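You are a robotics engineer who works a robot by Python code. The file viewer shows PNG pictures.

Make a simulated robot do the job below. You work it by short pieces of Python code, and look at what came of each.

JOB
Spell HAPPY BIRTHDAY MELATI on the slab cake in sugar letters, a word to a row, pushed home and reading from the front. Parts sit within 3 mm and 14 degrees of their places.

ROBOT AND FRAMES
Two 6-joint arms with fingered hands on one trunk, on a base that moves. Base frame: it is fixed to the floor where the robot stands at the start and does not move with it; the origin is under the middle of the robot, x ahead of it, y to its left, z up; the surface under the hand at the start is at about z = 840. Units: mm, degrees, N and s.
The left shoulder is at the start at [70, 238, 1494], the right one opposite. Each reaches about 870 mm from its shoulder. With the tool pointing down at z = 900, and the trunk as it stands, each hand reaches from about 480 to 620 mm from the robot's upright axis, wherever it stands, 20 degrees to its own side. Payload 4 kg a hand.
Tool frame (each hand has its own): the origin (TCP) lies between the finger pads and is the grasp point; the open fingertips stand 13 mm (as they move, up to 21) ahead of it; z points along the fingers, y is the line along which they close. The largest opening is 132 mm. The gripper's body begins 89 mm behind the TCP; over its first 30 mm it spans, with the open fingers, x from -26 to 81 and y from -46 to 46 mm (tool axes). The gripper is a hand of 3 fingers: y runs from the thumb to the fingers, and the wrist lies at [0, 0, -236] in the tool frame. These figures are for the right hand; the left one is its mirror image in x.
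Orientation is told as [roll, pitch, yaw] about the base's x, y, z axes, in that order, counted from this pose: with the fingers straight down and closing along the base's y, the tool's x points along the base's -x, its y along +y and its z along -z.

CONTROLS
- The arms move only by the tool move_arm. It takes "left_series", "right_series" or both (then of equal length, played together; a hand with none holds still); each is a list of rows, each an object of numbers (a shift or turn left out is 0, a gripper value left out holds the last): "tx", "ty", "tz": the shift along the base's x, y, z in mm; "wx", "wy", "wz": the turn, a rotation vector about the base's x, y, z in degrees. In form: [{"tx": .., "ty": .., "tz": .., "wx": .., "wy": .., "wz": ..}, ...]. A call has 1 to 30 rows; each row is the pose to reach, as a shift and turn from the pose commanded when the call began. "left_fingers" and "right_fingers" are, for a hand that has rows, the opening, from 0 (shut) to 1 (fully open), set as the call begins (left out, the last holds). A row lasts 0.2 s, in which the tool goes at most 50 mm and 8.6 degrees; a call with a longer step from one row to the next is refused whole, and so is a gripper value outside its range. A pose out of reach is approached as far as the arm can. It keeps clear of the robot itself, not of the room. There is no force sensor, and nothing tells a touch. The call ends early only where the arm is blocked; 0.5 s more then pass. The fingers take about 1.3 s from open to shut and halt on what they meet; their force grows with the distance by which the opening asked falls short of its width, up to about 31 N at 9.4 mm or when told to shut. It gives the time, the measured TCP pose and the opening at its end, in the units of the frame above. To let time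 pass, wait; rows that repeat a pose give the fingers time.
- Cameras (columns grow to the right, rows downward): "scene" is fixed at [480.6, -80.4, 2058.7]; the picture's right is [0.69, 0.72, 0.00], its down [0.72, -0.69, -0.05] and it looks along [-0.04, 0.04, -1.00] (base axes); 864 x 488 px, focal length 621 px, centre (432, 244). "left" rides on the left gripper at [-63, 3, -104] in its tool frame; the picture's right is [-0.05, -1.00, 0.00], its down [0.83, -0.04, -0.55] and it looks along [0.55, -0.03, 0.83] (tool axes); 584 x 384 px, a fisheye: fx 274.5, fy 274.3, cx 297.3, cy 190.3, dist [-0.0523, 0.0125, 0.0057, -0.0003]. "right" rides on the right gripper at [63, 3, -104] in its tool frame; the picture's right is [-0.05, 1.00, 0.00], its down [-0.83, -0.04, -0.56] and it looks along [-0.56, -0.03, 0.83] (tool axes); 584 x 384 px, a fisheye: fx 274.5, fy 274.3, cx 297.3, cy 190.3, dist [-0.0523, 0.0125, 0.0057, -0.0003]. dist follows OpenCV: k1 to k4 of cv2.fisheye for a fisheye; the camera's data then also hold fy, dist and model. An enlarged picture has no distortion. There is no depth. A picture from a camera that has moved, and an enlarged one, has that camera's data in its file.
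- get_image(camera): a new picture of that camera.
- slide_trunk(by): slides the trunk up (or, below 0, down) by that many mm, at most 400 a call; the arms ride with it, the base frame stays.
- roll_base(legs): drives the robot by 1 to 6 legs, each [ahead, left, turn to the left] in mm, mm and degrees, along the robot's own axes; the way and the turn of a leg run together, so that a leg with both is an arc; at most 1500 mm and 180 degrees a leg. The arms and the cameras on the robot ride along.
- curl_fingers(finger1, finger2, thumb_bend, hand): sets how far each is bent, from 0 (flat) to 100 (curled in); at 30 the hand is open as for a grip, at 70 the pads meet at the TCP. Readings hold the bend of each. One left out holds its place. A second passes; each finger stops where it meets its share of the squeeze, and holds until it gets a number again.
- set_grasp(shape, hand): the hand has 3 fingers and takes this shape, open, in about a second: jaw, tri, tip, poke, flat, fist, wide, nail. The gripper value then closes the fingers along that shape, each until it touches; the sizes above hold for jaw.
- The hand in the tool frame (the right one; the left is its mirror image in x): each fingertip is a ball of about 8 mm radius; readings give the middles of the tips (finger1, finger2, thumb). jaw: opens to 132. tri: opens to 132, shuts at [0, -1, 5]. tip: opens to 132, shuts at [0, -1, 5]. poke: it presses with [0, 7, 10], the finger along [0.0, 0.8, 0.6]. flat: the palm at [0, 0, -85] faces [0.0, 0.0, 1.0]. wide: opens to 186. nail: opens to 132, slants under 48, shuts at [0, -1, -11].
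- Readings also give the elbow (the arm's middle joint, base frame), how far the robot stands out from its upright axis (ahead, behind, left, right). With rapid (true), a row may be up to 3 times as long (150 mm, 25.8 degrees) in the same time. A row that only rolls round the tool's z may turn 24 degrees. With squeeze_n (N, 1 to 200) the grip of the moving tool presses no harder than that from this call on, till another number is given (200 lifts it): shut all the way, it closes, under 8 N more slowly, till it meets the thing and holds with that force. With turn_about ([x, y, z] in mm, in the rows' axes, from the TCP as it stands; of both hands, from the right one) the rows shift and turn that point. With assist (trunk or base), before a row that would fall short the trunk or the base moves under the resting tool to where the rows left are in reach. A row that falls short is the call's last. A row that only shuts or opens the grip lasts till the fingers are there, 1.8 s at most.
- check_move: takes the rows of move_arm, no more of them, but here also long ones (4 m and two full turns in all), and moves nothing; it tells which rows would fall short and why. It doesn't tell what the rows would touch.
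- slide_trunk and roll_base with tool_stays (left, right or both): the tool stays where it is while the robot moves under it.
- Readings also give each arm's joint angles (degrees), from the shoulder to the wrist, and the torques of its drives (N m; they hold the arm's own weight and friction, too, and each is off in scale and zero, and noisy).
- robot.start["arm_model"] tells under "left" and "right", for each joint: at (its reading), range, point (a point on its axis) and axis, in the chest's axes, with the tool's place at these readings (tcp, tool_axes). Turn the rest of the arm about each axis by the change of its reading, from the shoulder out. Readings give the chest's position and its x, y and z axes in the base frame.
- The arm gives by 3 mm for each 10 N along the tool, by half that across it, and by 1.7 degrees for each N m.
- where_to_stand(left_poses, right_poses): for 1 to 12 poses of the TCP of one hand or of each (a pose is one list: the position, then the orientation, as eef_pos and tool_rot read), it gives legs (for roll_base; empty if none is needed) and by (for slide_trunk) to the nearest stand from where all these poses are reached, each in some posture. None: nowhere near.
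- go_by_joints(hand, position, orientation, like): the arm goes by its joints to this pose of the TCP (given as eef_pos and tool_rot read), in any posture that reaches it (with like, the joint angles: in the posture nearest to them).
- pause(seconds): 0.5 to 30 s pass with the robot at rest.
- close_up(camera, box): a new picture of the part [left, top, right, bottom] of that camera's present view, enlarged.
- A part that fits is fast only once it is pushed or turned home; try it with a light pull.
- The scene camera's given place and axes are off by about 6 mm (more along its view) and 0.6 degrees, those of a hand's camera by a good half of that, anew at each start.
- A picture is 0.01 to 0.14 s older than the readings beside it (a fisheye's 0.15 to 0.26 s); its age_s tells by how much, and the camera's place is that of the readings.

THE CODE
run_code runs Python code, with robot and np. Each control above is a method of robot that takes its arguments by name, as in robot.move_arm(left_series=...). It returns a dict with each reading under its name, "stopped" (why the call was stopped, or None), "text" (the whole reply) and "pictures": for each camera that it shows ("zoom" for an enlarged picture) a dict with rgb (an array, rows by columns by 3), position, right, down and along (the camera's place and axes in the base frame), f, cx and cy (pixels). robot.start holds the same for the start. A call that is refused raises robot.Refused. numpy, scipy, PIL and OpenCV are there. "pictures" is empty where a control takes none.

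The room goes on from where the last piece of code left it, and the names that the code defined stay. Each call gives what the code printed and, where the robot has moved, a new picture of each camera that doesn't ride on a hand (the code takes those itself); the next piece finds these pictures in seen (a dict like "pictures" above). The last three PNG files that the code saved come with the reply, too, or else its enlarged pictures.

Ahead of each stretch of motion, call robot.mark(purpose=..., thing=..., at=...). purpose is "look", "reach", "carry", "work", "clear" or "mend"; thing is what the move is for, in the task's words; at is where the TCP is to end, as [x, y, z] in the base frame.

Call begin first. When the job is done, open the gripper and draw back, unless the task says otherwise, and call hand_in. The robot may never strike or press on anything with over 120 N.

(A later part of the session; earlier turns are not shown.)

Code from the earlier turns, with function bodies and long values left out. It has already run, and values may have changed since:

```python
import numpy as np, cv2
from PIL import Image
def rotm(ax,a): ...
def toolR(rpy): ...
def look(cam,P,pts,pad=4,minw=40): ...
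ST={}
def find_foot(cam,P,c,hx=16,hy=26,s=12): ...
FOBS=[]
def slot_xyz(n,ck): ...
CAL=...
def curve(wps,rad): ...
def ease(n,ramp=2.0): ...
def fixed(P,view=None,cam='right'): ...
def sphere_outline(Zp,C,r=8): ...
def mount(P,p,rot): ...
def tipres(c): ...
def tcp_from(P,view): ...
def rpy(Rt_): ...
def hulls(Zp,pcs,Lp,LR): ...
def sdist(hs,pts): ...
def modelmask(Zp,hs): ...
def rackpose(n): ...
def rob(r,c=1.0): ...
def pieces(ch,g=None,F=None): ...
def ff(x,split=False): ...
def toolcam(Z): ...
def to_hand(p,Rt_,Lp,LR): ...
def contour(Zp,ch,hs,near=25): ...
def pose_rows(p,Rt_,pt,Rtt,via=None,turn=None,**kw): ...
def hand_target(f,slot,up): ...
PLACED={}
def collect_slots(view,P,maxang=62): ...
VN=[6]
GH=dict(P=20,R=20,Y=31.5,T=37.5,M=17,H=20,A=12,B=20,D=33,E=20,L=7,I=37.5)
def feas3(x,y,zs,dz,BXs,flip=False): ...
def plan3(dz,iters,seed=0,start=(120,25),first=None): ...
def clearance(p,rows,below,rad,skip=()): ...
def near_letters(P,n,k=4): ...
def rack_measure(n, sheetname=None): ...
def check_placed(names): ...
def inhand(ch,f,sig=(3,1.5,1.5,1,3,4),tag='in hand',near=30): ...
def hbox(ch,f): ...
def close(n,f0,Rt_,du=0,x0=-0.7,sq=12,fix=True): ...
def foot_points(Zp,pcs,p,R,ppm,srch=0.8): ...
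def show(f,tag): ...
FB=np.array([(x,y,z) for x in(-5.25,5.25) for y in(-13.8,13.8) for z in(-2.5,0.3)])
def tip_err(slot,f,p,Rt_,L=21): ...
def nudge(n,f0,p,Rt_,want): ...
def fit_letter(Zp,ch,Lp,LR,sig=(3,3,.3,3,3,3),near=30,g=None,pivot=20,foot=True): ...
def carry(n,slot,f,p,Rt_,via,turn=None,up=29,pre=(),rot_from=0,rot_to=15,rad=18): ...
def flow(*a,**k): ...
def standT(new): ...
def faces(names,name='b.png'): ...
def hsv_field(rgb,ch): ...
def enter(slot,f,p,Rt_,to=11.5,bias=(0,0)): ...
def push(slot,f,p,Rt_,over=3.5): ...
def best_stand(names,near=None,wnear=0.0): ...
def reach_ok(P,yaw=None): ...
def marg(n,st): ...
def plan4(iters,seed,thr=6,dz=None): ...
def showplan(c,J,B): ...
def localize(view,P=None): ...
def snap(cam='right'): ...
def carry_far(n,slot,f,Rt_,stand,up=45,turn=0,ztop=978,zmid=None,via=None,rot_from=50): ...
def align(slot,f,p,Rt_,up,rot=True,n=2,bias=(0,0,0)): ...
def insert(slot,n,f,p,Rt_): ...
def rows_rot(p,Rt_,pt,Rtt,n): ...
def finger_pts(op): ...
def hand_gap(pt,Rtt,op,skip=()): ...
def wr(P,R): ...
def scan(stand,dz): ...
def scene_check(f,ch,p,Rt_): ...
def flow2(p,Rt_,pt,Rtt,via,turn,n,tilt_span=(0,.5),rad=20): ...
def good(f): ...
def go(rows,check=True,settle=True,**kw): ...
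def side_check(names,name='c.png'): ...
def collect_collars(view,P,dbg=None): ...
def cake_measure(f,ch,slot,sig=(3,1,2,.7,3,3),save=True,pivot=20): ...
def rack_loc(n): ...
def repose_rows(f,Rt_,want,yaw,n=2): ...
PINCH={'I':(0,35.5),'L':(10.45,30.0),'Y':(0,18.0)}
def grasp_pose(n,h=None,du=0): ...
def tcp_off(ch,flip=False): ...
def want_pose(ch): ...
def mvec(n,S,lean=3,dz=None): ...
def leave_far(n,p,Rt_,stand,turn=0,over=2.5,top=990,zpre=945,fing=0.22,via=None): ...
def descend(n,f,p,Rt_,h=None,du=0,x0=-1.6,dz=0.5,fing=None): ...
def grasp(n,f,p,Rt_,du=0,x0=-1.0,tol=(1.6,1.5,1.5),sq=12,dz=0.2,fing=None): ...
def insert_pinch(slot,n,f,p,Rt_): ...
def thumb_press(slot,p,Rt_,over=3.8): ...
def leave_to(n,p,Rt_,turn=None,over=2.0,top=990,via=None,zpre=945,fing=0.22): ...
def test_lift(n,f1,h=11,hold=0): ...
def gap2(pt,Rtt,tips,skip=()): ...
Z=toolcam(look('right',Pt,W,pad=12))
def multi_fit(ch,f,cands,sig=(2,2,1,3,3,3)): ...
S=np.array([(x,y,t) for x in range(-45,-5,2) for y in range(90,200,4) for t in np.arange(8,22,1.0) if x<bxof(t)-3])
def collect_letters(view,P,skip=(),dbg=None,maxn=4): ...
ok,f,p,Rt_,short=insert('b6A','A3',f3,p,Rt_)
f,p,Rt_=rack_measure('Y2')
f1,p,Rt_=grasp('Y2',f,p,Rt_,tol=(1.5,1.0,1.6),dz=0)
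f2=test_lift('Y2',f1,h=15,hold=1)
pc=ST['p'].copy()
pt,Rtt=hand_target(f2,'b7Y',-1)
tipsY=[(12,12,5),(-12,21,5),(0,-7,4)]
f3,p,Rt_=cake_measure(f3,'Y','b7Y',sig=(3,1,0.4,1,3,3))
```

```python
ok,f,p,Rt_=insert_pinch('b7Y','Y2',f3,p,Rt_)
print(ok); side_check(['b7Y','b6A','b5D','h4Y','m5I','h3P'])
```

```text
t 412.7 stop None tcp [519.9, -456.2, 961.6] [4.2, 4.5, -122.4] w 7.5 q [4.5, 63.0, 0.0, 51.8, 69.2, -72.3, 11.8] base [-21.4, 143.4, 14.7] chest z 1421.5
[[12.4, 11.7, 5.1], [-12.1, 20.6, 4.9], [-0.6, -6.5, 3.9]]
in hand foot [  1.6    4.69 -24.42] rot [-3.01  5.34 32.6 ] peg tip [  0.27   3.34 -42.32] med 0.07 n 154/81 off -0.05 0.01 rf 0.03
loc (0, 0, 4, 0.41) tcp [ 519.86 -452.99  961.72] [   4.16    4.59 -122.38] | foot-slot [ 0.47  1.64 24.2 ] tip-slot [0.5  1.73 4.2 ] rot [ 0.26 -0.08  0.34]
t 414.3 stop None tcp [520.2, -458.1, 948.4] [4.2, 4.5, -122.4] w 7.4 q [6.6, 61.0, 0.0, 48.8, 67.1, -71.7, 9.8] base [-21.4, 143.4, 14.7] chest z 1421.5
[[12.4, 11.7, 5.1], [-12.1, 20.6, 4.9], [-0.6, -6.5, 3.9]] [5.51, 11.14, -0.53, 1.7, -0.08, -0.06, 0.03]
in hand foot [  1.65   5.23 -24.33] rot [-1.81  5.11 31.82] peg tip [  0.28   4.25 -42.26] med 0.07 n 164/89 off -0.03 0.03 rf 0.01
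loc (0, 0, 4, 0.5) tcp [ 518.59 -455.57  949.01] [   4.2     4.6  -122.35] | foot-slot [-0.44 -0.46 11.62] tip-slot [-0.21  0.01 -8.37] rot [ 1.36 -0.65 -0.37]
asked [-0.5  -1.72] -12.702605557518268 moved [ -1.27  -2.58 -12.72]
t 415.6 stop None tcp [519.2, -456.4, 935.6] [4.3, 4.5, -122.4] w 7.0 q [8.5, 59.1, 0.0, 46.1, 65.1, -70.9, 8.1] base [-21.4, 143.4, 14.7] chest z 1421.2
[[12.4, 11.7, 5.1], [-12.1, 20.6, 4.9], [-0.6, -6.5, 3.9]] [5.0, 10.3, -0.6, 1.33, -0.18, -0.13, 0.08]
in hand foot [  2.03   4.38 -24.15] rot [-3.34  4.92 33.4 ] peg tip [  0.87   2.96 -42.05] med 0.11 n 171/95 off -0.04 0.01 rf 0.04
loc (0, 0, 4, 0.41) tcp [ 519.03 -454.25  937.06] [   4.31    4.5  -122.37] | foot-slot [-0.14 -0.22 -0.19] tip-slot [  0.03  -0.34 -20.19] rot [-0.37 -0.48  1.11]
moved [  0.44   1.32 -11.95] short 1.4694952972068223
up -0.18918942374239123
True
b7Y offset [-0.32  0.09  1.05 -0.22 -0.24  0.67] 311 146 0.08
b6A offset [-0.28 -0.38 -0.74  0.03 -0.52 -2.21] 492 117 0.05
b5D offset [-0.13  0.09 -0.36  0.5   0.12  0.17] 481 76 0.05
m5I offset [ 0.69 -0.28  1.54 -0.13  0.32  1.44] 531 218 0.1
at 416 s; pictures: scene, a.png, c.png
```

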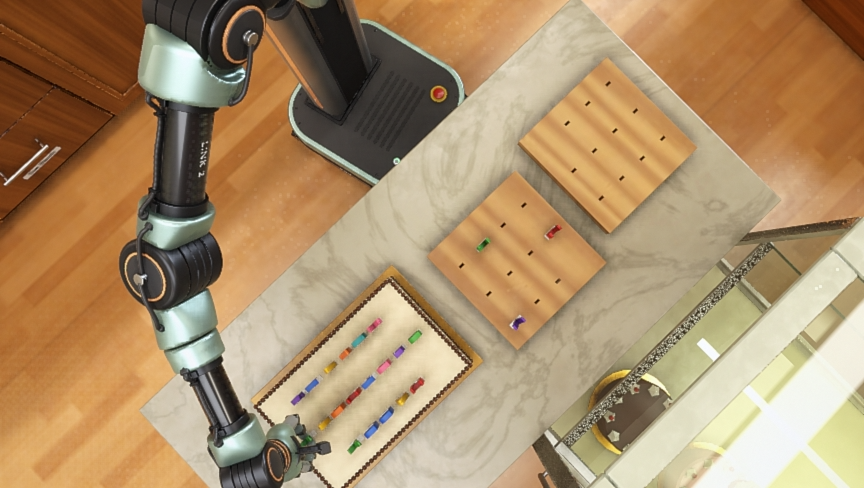

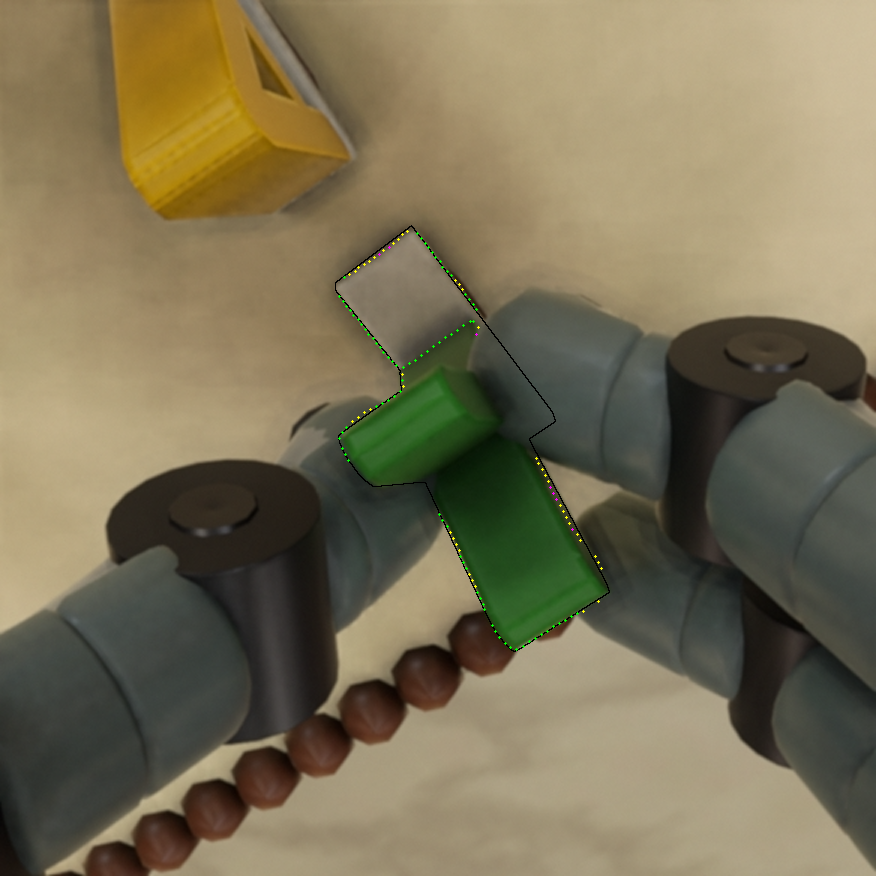

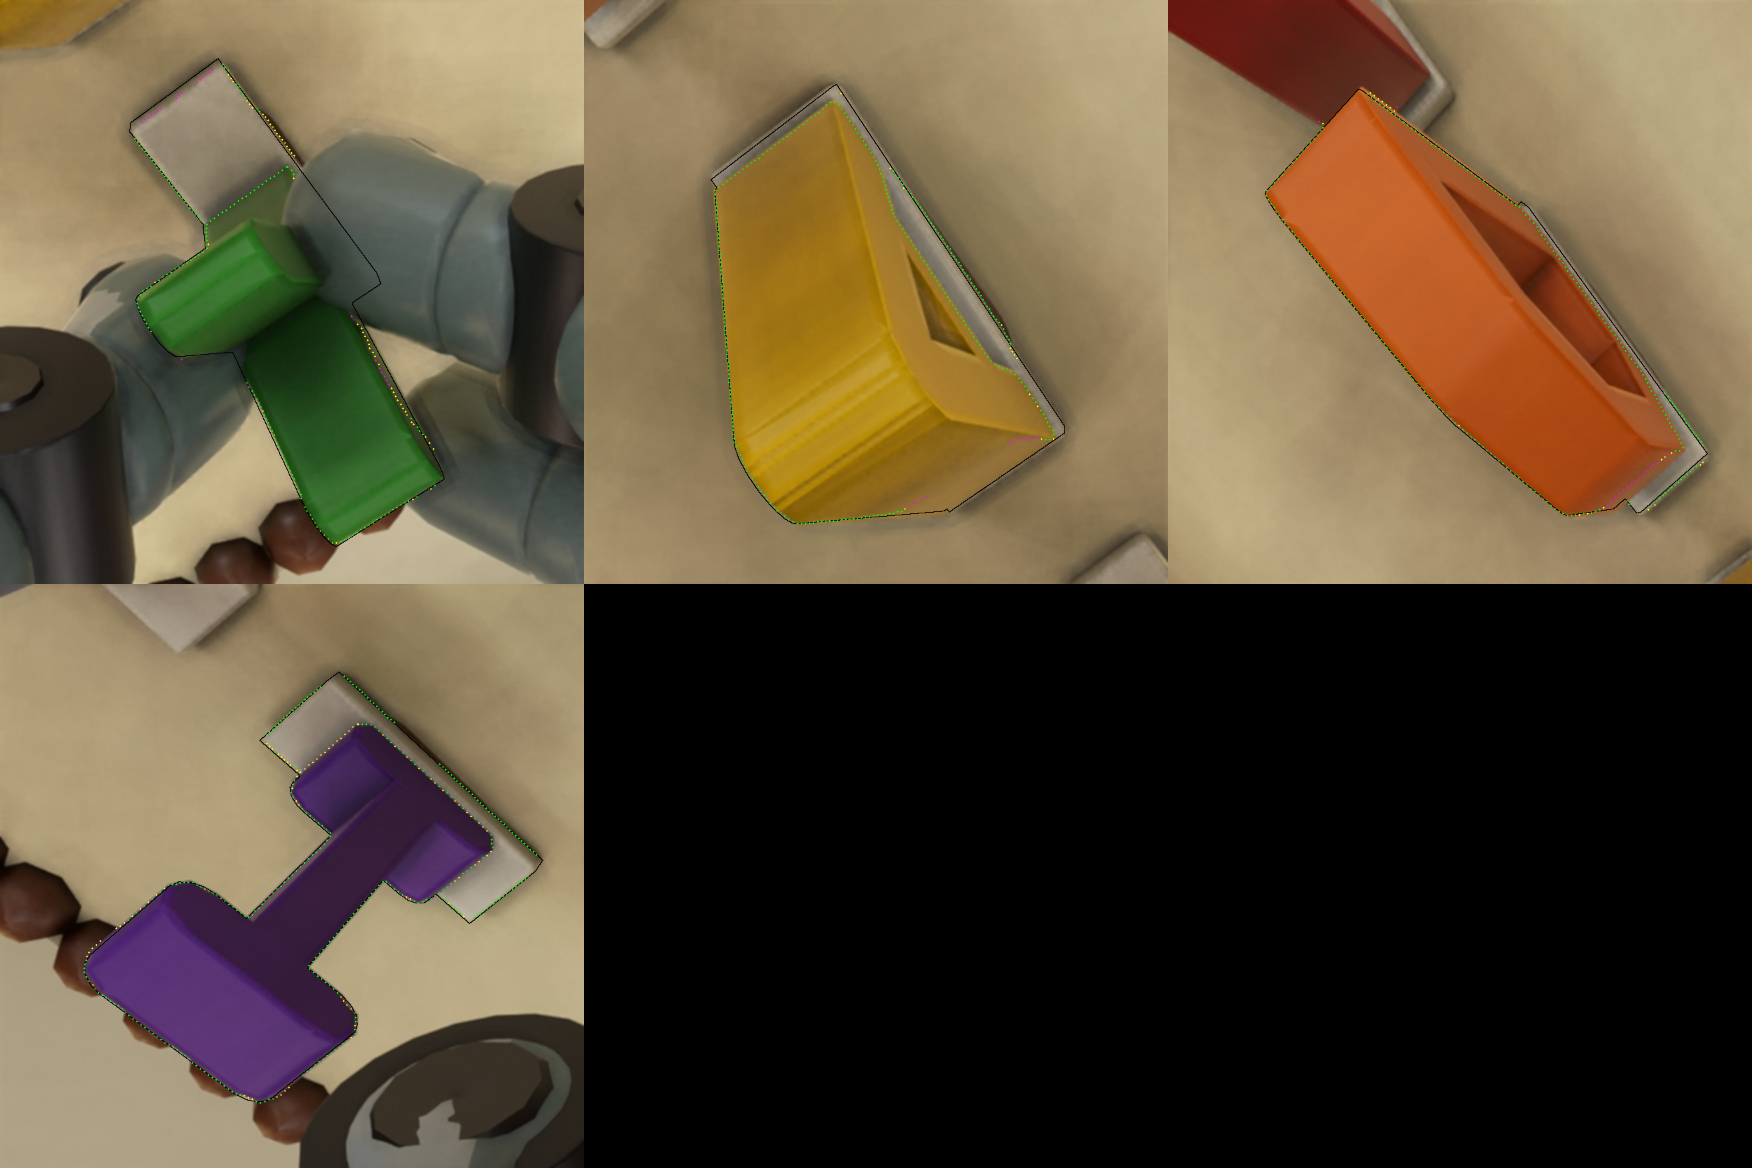

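```python
PLACED['b7Y']='Y2'
s0=slot_xyz('b7Y',CAL['ck']); th=Rt_@np.array([0,-8.2,4.2]); pc=s0+[0,0,2+41.5]-th; d=pc-p; print(d); over=3.5
W=[(-2,0,0.5),(-4,0,4),(-4,0,12),(-4,0,20),(-2.5,d[1]*.5,d[2]+5),(d[0]*.45,d[1]*.9,d[2]+7.5),(d[0],d[1],d[2]+5.5),(d[0],d[1],d[2]+2),(d[0],d[1],d[2]-1),(d[0],d[1],d[2]-over),(d[0],d[1],d[2]-over)]
rows=[dict(tx=float(a),ty=float(b),tz=float(c)) for a,b,c in W]
print(robot.check_move(right_series=rows)['text'][:200], gap2(pc,Rt_,[(12,29,5),(-12,21,5),(0,-9,4)],skip=('b7Y',)), gap2(p+[-4,0,4],Rt_,[(12,29,5),(-12,21,5),(0,-9,4)],skip=('b7Y',)))
robot.mark(purpose='work',thing='letter Y',at=pc.tolist())
r=robot.curl_fingers(finger1=58,hand='right'); print(r['right_fingertips'],r['right_joint torques'])
r=go(rows); print(r['right_fingertips'],r['right_joint torques'])
VN[0]+=1; view=f'R{VN[0]:03d}'; P=snap(); collect_letters(view,P,skip=('b7Y',)); q=localize(view); p,Rt_=tcp_from(P,view); short=p[2]-(pc[2]-over); print(q,p,'short',short)
side_check(['b7Y','b6A','b5D','m5I'])
```

```text
[13.18 -1.11 21.97]
every row is in reach
right fingertips at the last pose, as now bent (base frame): [[550.0, -454.0, 951.0], [545.0, -479.0, 949.0], [528.0, -454.0, 949.0]] {'cake': 35.2, 'b6A': 14.2} {'cake': 17.2, 'm5I': 15.9, 'b6A': 18.4}
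[[11.7, 27.4, 5.7], [-12.1, 20.6, 4.9], [-0.2, -9.2, 3.9]] [5.7, 11.37, -0.5, 2.15, -0.01, 0.05, 0.02]
t 419.4 stop None tcp [532.1, -459.4, 957.9] [4.3, 4.4, -122.4] w 23.5 q [13.1, 59.5, 0.0, 44.8, 62.7, -74.1, 7.7] base [-21.4, 143.4, 14.7] chest z 1420.3
[[12.0, 29.1, 5.0], [-12.1, 20.6, 4.9], [-0.3, -7.7, 3.4]] [4.11, 7.54, -0.82, 1.15, 0.11, -0.06, -0.03]
(0, 0, 4, 0.39) [ 531.55 -455.91  959.07] short 3.5468296577071214
b7Y offset [-0.22  0.04 -1.94 -0.28  0.27  0.6 ] 222 219 0.04
b6A offset [-0.45 -0.24 -1.47  0.06 -0.53 -2.18] 505 129 0.06
b5D offset [-0.21  0.1  -0.84  0.32  0.06  0.29] 450 82 0.05
m5I offset [ 0.63 -0.15  1.05 -0.08  0.23  1.45] 493 239 0.1
at 419 s; pictures: scene, c.png
```

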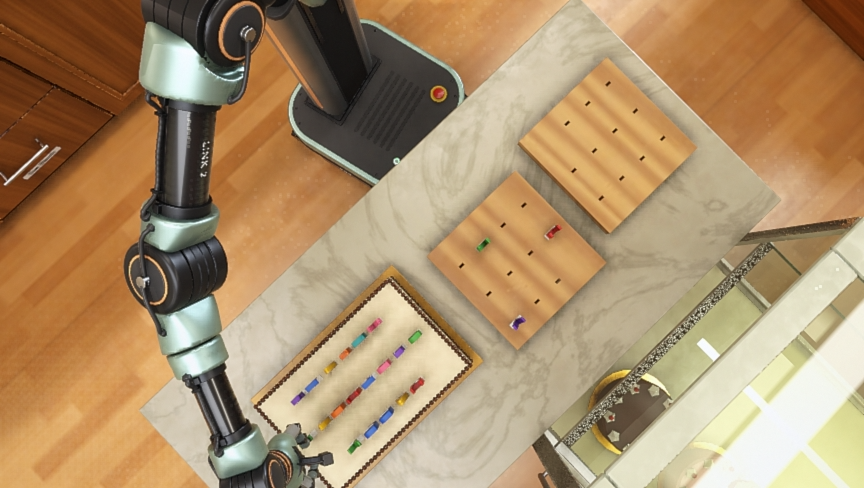

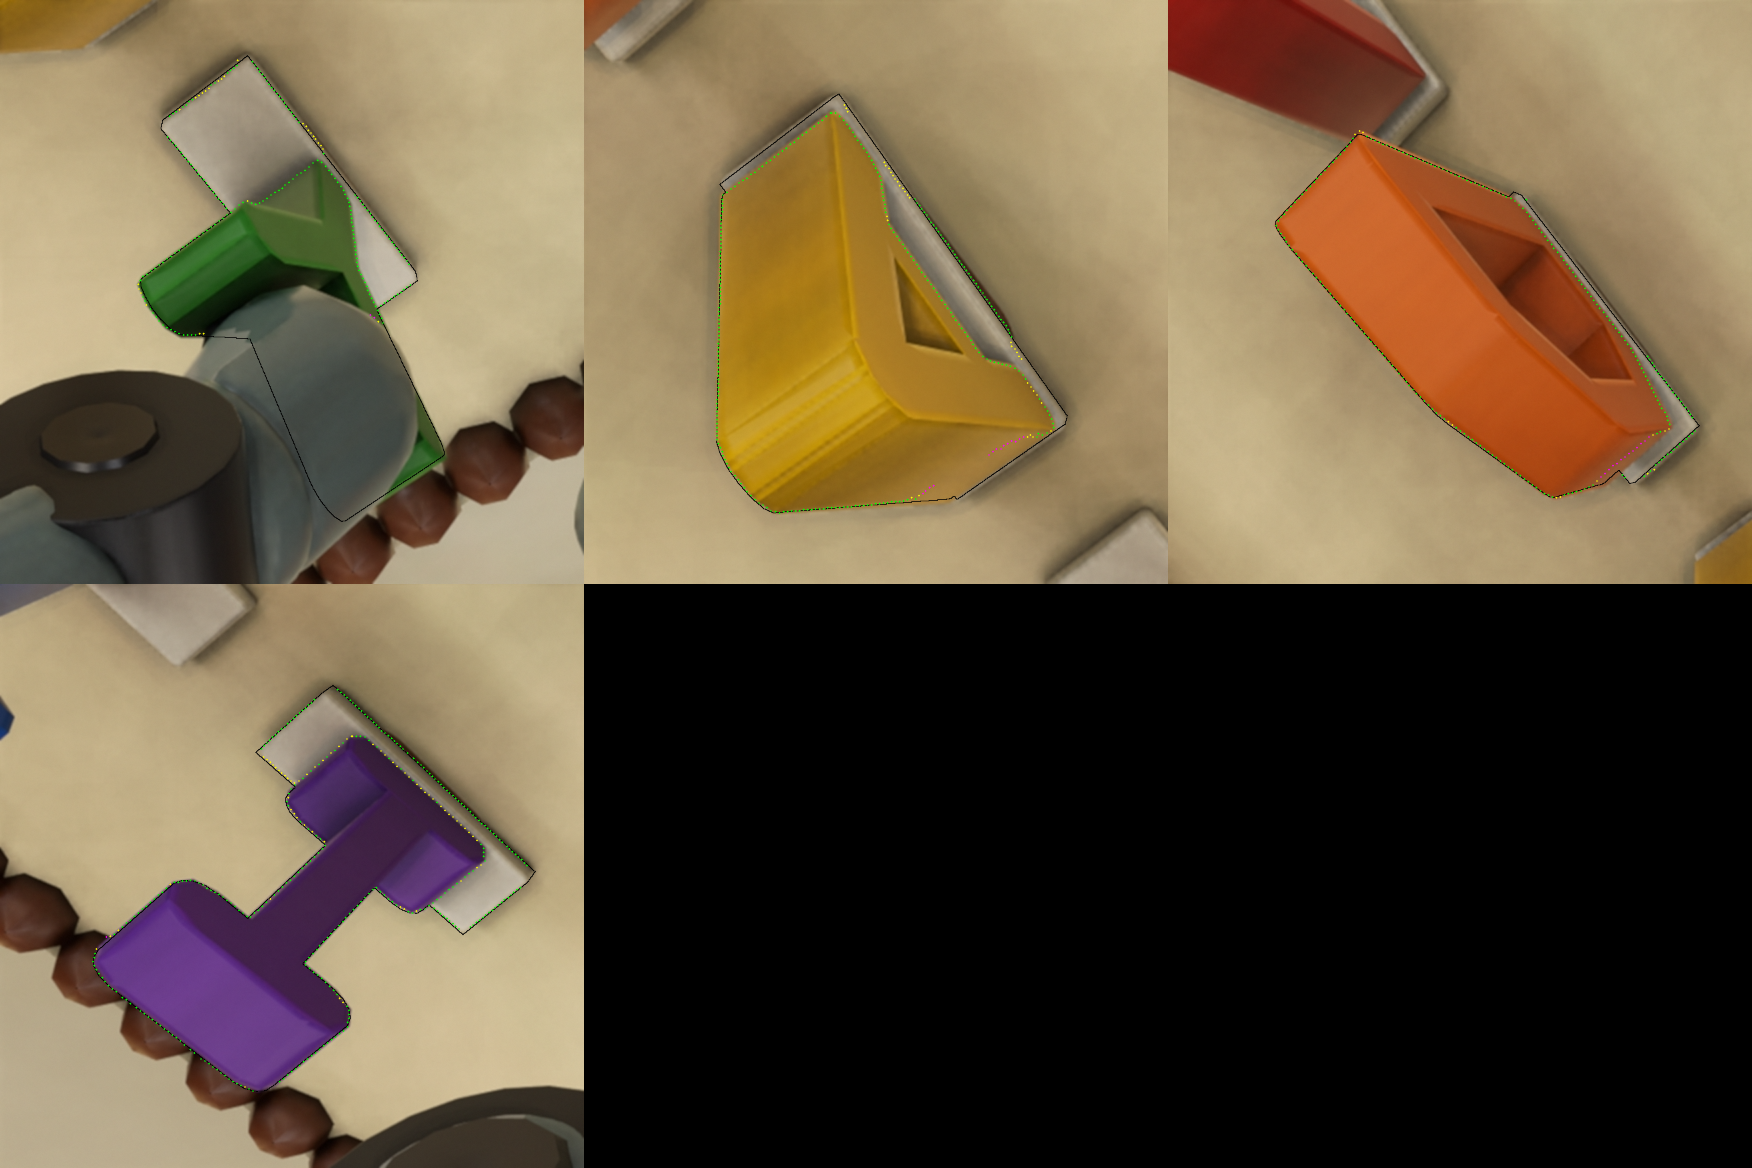

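```python
pe=np.array([375,-470,1075.]); p1=p+[0,0,36]
rows2=flow(p1,Rt_,pe,toolR([0,0,-110]),via=[[p1[0]-8,p1[1],1030]],rad=30,v0=25,acc=8)
print(robot.check_move(right_series=[dict(r,tz=r['tz']+36+short) for r in rows2])['text'][:200])
robot.mark(purpose='clear',thing='letter Y',at=pe.tolist())
go([dict(tz=z+short) for z in (3,16,36)],settle=False)
r=go(rows2,right_fingers=1.0)
S=snap('scene'); Sf=fixed(S,None,'scene')
Z=look('scene',Sf,[(410,-130,915),(410,-510,915),(640,-130,915),(640,-510,915)],pad=4); Image.fromarray(Z['rgb']).save('a.png')
Image.fromarray(snap()['rgb']).resize((1168,768),Image.BICUBIC).save('c.png')
check_placed(sorted(PLACED))
```

```text
right hand would fall short: row 3, 4, 5, 6, 7, 8 (row 3: the arm can't take that pose from this posture; short by 14.0 mm and 1.0 degrees; no clear posture reaches the last pose from here; it does wi
t 420.5 stop None tcp [532.9, -459.3, 994.5] [4.3, 4.4, -122.4] w 25.1 q [7.6, 64.8, 0.0, 52.4, 68.7, -76.0, 12.5] base [-21.4, 143.5, 14.7] chest z 1420.9
CHECK: right hand would fall short: row 3, 4, 5, 6, 7, 8, 9, 10 (row 3: the arm can't take that pose from this posture; short by 14.0 mm and 1.0 degrees; no clear posture reaches the last pose from here; it does with the base -100.0 mm ahead and 0.0 to the left and the trunk moved by -300.0; with assist the robot looks for a place from which the rows are in reach)
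right fingertips at the last pose, as now bent (base frame): [[408.0, -471.0, 1068.0], [392.0, -491.0, 1068.0], [367.0, -469.0, 1069.0]]
Traceback (most recent call last):
  File "code165", line 7, in <module>
    r=go(rows2,right_fingers=1.0)
  File "code87", line 9, in go
    if not tx.startswith('every row is in reach'): print('CHECK:',tx); raise RuntimeError('not in reach')
                                                                       ^^^^^^^^^^^^^^^^^^^^^^^^^^^^^^^^^^
RuntimeError: not in reach
at 420 s; pictures: scene
```

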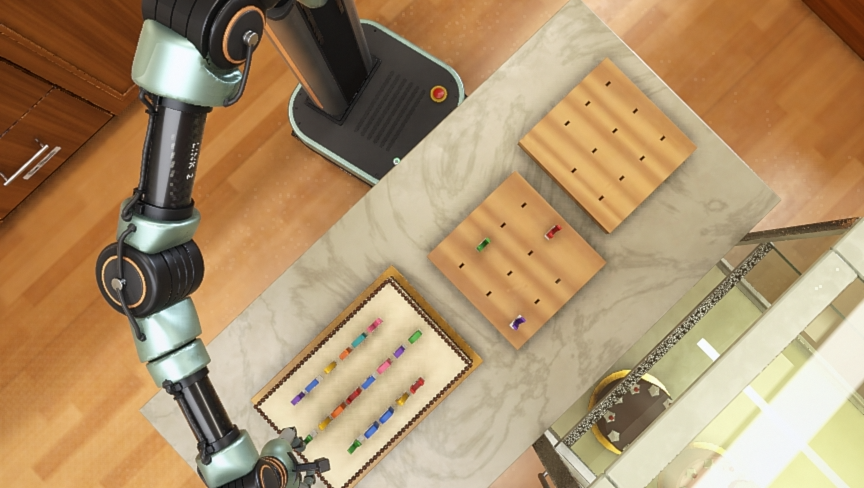

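```python
p1=ST['p'].copy(); R1=toolR(ST['rot'])
for pe in (np.array([480,-70,1055.]),np.array([500,-70,1050.]),np.array([520,-70,1045.])):
    rows2=flow(p1,R1,pe,toolR([0,0,-90]),via=[[p1[0]+3,p1[1]+25,1025]],rad=25,v0=20,acc=8)
    tx=robot.check_move(right_series=rows2)['text']; print(pe,tx[:160])
    if tx.startswith('every row'): break
print(clearance(p1,rows2,14,95))
robot.mark(purpose='clear',thing='letter Y',at=pe.tolist())
r=go(rows2,right_fingers=1.0)
S=snap('scene'); Sf=fixed(S,None,'scene')
Z=look('scene',Sf,[(410,-130,915),(410,-510,915),(640,-130,915),(640,-510,915)],pad=4); Image.fromarray(Z['rgb']).save('a.png')
Image.fromarray(snap()['rgb']).resize((1168,768),Image.BICUBIC).save('c.png')
check_placed(sorted(PLACED))
```

```text
[ 480.  -70. 1055.] right hand would fall short: row 11, 12, 13 (row 11: joint 5 at its end (1 is at the shoulder); short by 9.0 mm and 1.0 degrees; the last pose is in reach with 
[ 500.  -70. 1050.] right hand would fall short: row 11, 12, 13 (row 11: joint 5 at its end (1 is at the shoulder); short by 10.0 mm and 1.0 degrees; the last pose is in reach with
[ 520.  -70. 1045.] right hand would fall short: row 11, 12, 13 (row 11: joint 5 at its end (1 is at the shoulder); short by 7.0 mm and 1.0 degrees; the last pose is in reach with 
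(28.5, 'b5D')
CHECK: right hand would fall short: row 11, 12, 13, 14, 15 (row 11: joint 5 at its end (1 is at the shoulder); short by 7.0 mm and 1.0 degrees; the last pose is in reach with the trunk moved by 50.0 mm; with assist the robot looks for a place from which the rows are in reach)
right fingertips at the last pose, as now bent (base frame): [[549.0, -57.0, 1039.0], [541.0, -81.0, 1039.0], [510.0, -69.0, 1040.0]]
Traceback (most recent call last):
  File "code166", line 9, in <module>
    r=go(rows2,right_fingers=1.0)
  File "code87", line 9, in go
    if not tx.startswith('every row is in reach'): print('CHECK:',tx); raise RuntimeError('not in reach')
                                                                       ^^^^^^^^^^^^^^^^^^^^^^^^^^^^^^^^^^
RuntimeError: not in reach
at 420 s; pictures: scene
```

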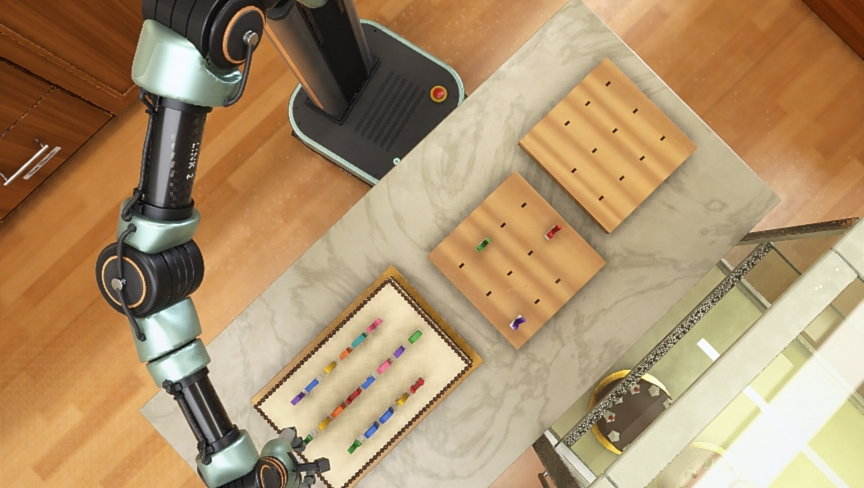

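```python
okk=False
for pe,lean in (([480,-50,1040.],-10),([500,-50,1030.],-8),([520,-50,1020.],0),([540,-50,1015.],0)):
    pe=np.array(pe); rows2=flow(p1,R1,pe,rotm([0,1,0],lean)@toolR([0,0,-90]),via=[[p1[0]+3,p1[1]+25,1022]],rad=25,v0=20,acc=8)
    tx=robot.check_move(right_series=rows2)['text']; print(pe,tx[:120])
    if tx.startswith('every row'): okk=True; break
print(clearance(p1,rows2,28,95))
if okk:
    robot.mark(purpose='clear',thing='letter Y',at=pe.tolist())
    r=go(rows2,right_fingers=1.0)
    S=snap('scene'); Sf=fixed(S,None,'scene')
    Z=look('scene',Sf,[(410,-130,915),(410,-510,915),(640,-130,915),(640,-510,915)],pad=4); Image.fromarray(Z['rgb']).save('a.png')
    Image.fromarray(snap()['rgb']).resize((1168,768),Image.BICUBIC).save('c.png')
    check_placed(sorted(PLACED))
```

```text
[ 480.  -50. 1040.] right hand would fall short: row 6 (row 6: the arm can't take that pose from this posture; short by 21.0 mm and 2.0 degr
[ 500.  -50. 1030.] every row is in reach
right fingertips at the last pose, as now bent (base frame): [[530.0, -37.0, 1028.0], [522.0, -61.
(14.2, 'b5D')
t 424.3 stop None tcp [500.2, -48.4, 1029.3] [8.3, 0.2, -90.0] w 131.6 q [7.6, 20.1, 0.0, 114.6, 19.9, -112.8, 22.7] base [-21.4, 143.4, 14.7] chest z 1420.8
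b0B [ 0.44  0.3  -0.   -0.06  0.03 -0.4  -0.03  0.01] 96 0.06
b1I [ 0.04 -0.39  0.    0.47  0.03  1.05  0.06 -0.02] 84 0.03
b2R [-0.07 -0.61  0.    0.53  0.35 -0.75  0.03  0.01] 100 0.09
b3T [ 0.7   0.42  0.   -0.26 -0.61 -0.    0.05 -0.01] 94 0.07
b4H [ 0.22 -0.03 -0.   -0.04 -0.32  0.25 -0.15  0.04] 96 0.11
b5D [-0.02 -0.23 -0.   -0.69 -0.61 -0.16 -0.06 -0.  ] 93 0.1
b6A [-0.   -0.54  0.   -0.06 -0.48 -1.47 -0.05 -0.01] 93 0.07
b7Y [-0.21  0.2  -0.01 -0.12  0.03 -0.11  0.   -0.02] 98 0.09
h0H [-0.15 -0.1  -0.01 -1.69 -0.28  0.01 -0.13  0.02] 96 0.08
h1A [-0.05 -0.36 -0.02  0.23  0.12 -2.97 -0.19 -0.02] 98 0.08
h2P [ 0.27 -0.83  0.   -1.14 -0.05  0.66  0.01 -0.03] 95 0.09
h3P [ 0.44 -0.1  -0.   -1.16  0.04  0.06 -0.02 -0.02] 102 0.09
h4Y [-0.3  -0.48  0.   -0.38 -0.14 -1.03  0.   -0.05] 105 0.1
m0M [ 0.15  0.27  0.    0.47 -0.34 -1.05  0.06  0.01] 104 0.07
m1E [ 0.18  0.22 -0.   -0.11  0.24 -0.22 -0.05  0.  ] 81 0.06
m2L [ 0.4  -0.5  -0.    0.18  0.19  0.7  -0.15  0.  ] 73 0.08
m3A [-0.39 -0.42 -0.01  0.08 -0.32 -2.04 -0.15 -0.03] 90 0.07
m4T [ 0.43 -0.14  0.   -0.65 -0.09 -0.2   0.04  0.01] 92 0.06
m5I [-0.2  -0.23  0.    0.63 -0.02  1.41  0.03  0.  ] 96 0.06
at 424 s; pictures: scene, a.png, c.png
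```

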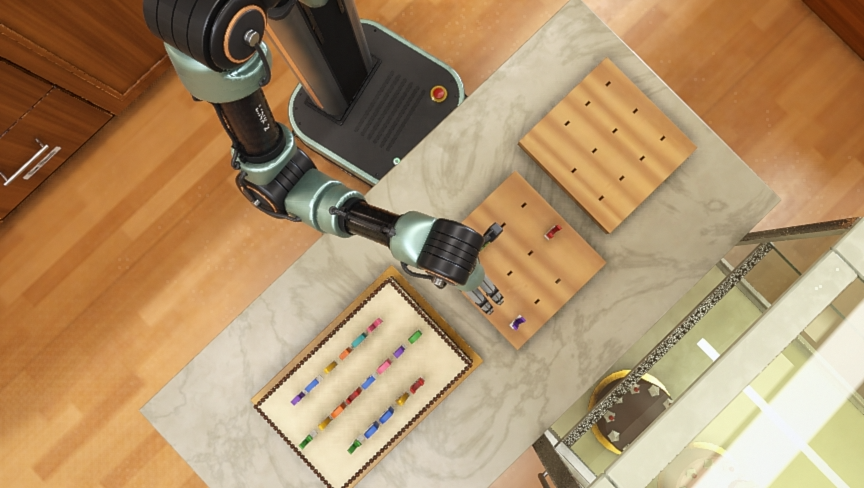

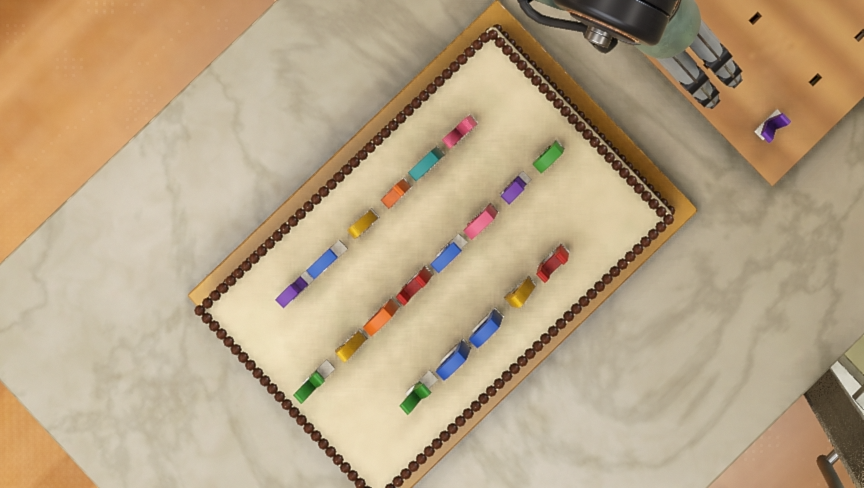

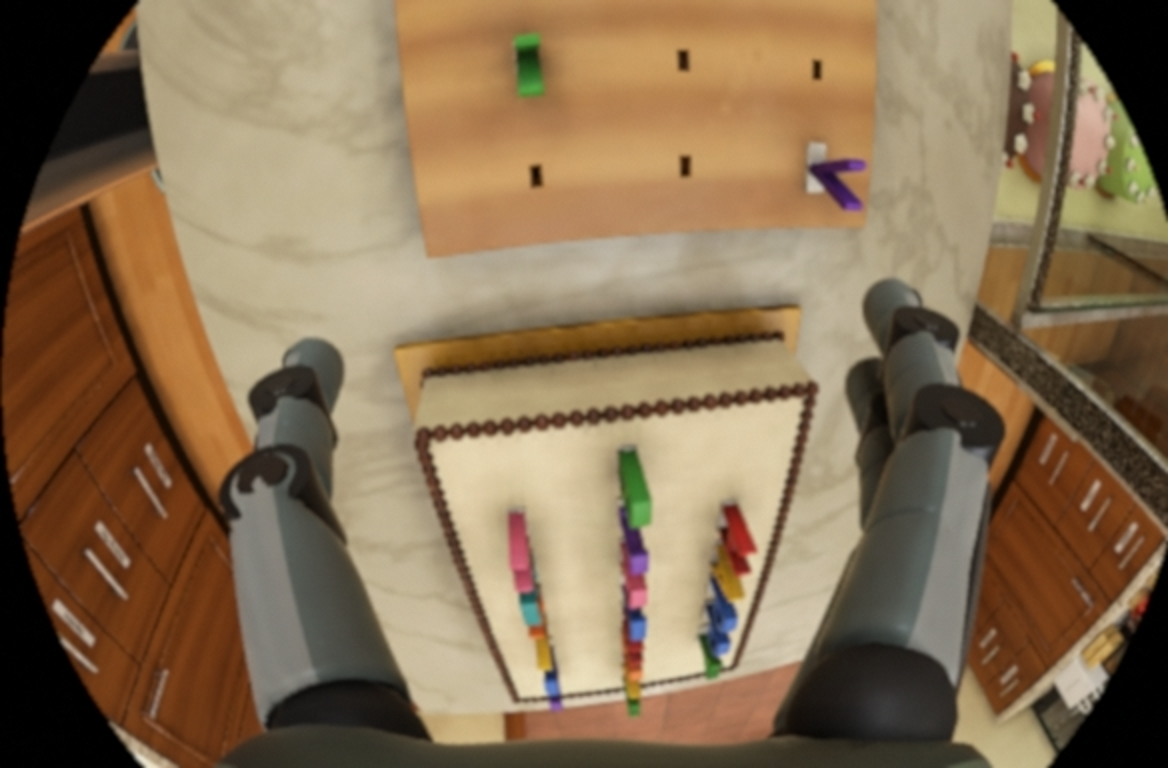

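```python
VN[0]+=1; view=f'R{VN[0]:03d}'; P=snap()
for m in ('N','V'):
    ft=find_foot('right',P,(CAL['ft'][m][0]+1,CAL['ft'][m][1]+1,871))
    if ft and len(ft['edges'])>=2:
        for ax,sg,dc,X in ft['edges']: FOBS.append((view,'right',m,ft['pos'],ft['R'],dc,ax,sg))
print(localize(view),CAL['views'][view]); Pf=fixed(P,view)
ims=[]
for row in 'mbh':
    ns=[n for n in sorted(PLACED) if n[0]==row]; W=np.vstack([np.vstack(pieces(n[-1]))+slot_xyz(n,CAL['ck'])+[0,0,2] for n in ns])
    Z=fixed(look('right',Pf,W,pad=5),view); im=cv2.resize(Z['rgb'],None,fx=1.5,fy=1.5,interpolation=cv2.INTER_CUBIC); ims.append(im[:,238:638])
    for n in ns:
        Lp=slot_xyz(n,CAL['ck'])+[0,0,2.0]; Zz=fixed(look('right',Pf,np.vstack(pieces(n[-1])+[FB])+Lp,pad=8),view)
        try: g=fit_letter(Zz,n[-1],Lp,rotm([0,0,1],CAL['ck'][3]),sig=(1.5,.2,3,.3,.5,1),near=25); print(n,g['x'][:3].round(1),g['n'],round(g['med'],2))
        except Exception as e: print(n,'hidden')
Image.fromarray(np.hstack(ims)).save('a.png')
print({n:(CAL['ft'][n]).round() for n in 'NUV'}, ST['r']['left_eef_pos'])
```

```text
(0, 4, 0, 0.12) [ 2.01  1.07  0.45  0.02 -0.03  0.02]
m0M [-0.3  0.1 -0.2] 314 0.06
m1E [-0.5 -0.   0.3] 229 0.08
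m2L [-0.2 -0.   0.6] 197 0.06
m3A [-0.9 -0.   0.6] 190 0.05
m4T [0.1 0.  0.8] 204 0.32
m5I [-1.  -0.   0.7] 203 0.06
b0B [ 0.1  0.  -0.2] 324 0.06
b1I [-0.4 -0.   0.7] 245 0.12
b2R [-0.3 -0.   0.3] 206 0.09
b3T [0.2 0.  0.5] 281 0.08
b4H [-1.1 -0.   2.7] 260 0.18
b5D [-0.3 -0.  -2. ] 217 0.14
b6A [-0.7 -0.   0.8] 126 0.1
b7Y [-0.8 -0.   0.5] 208 0.05
h0H [-0.4  0.   0.1] 420 0.05
h1A [-0.7 -0.   0.7] 165 0.06
h2P [-0.1 -0.1  0.4] 154 0.09
h3P [ 0.1 -0.1  0.1] 189 0.14
h4Y [-0.9 -0.   0.8] 232 0.05
{'N': array([494.,  22.]), 'U': array([568., 133.]), 'V': array([643., -34.])} [237.2, 825.5, 1049.1]
at 424 s; pictures: a.png
```

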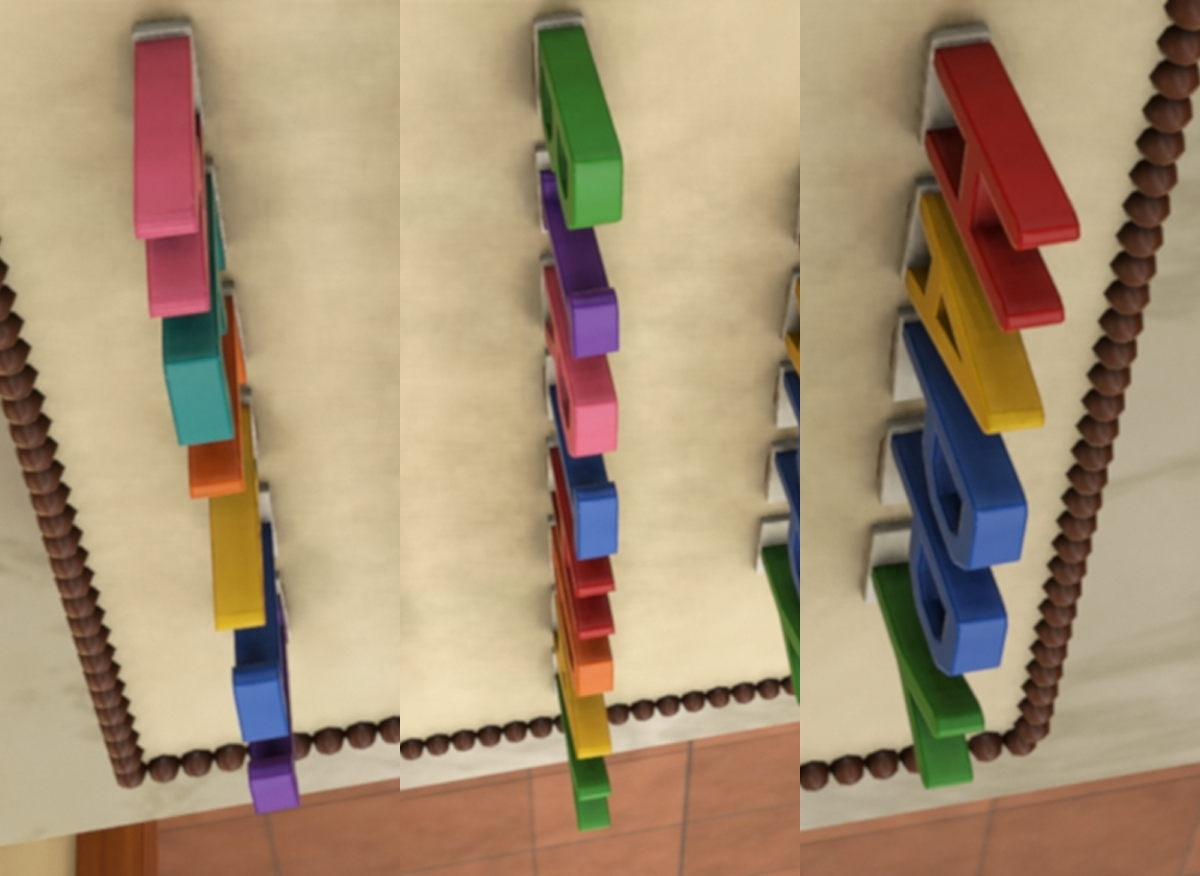

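```python
ns=['b3T','b4H','b5D','b6A']; W=np.vstack([np.vstack(pieces(n[-1]))+slot_xyz(n,CAL['ck'])+[0,0,2] for n in ns]); W=W[W[:,2]>940]
Z=fixed(look('right',Pf,W,pad=3),view); im=cv2.resize(Z['rgb'],None,fx=1.5,fy=1.5,interpolation=cv2.INTER_CUBIC); raw=im.copy()
for dz,col,x0 in ((0.5,(0,255,0),0),(3.0,(0,0,255),25)):
    for n in ns:
        for h in hulls(Z,pieces(n[-1]),slot_xyz(n,CAL['ck'])+[0,0,2+dz],np.eye(3)):
            i=h[:,1].argmax(); 
            if n=='b4H' or h[i,1]>=max(k[:,1].max() for k in hulls(Z,pieces(n[-1]),slot_xyz(n,CAL['ck'])+[0,0,2+dz],np.eye(3)))-1e-6:
                y=int(h[i,1]*1.5); x=int(h[:,0].max()*1.5); cv2.line(im,(x-30+x0,y),(x+30+x0,y),col,1)
Image.fromarray(im).save('a.png')
```

```text
at 424 s; pictures: a.png
```

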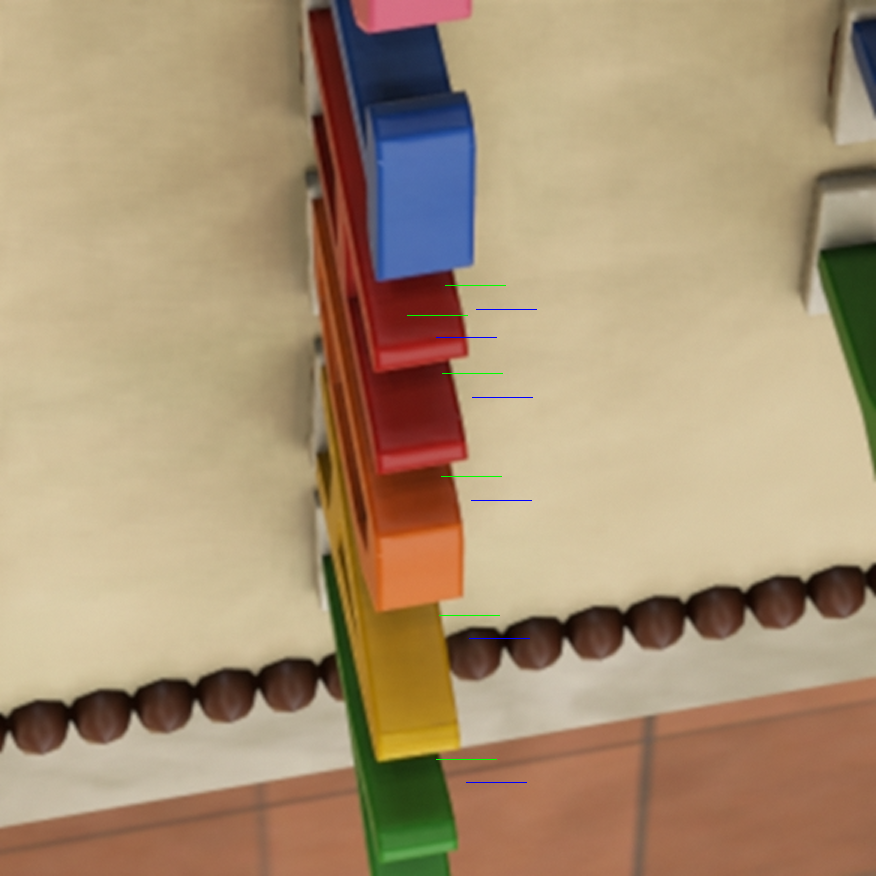

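Request:
hand_in()

```text
Handed in.
```

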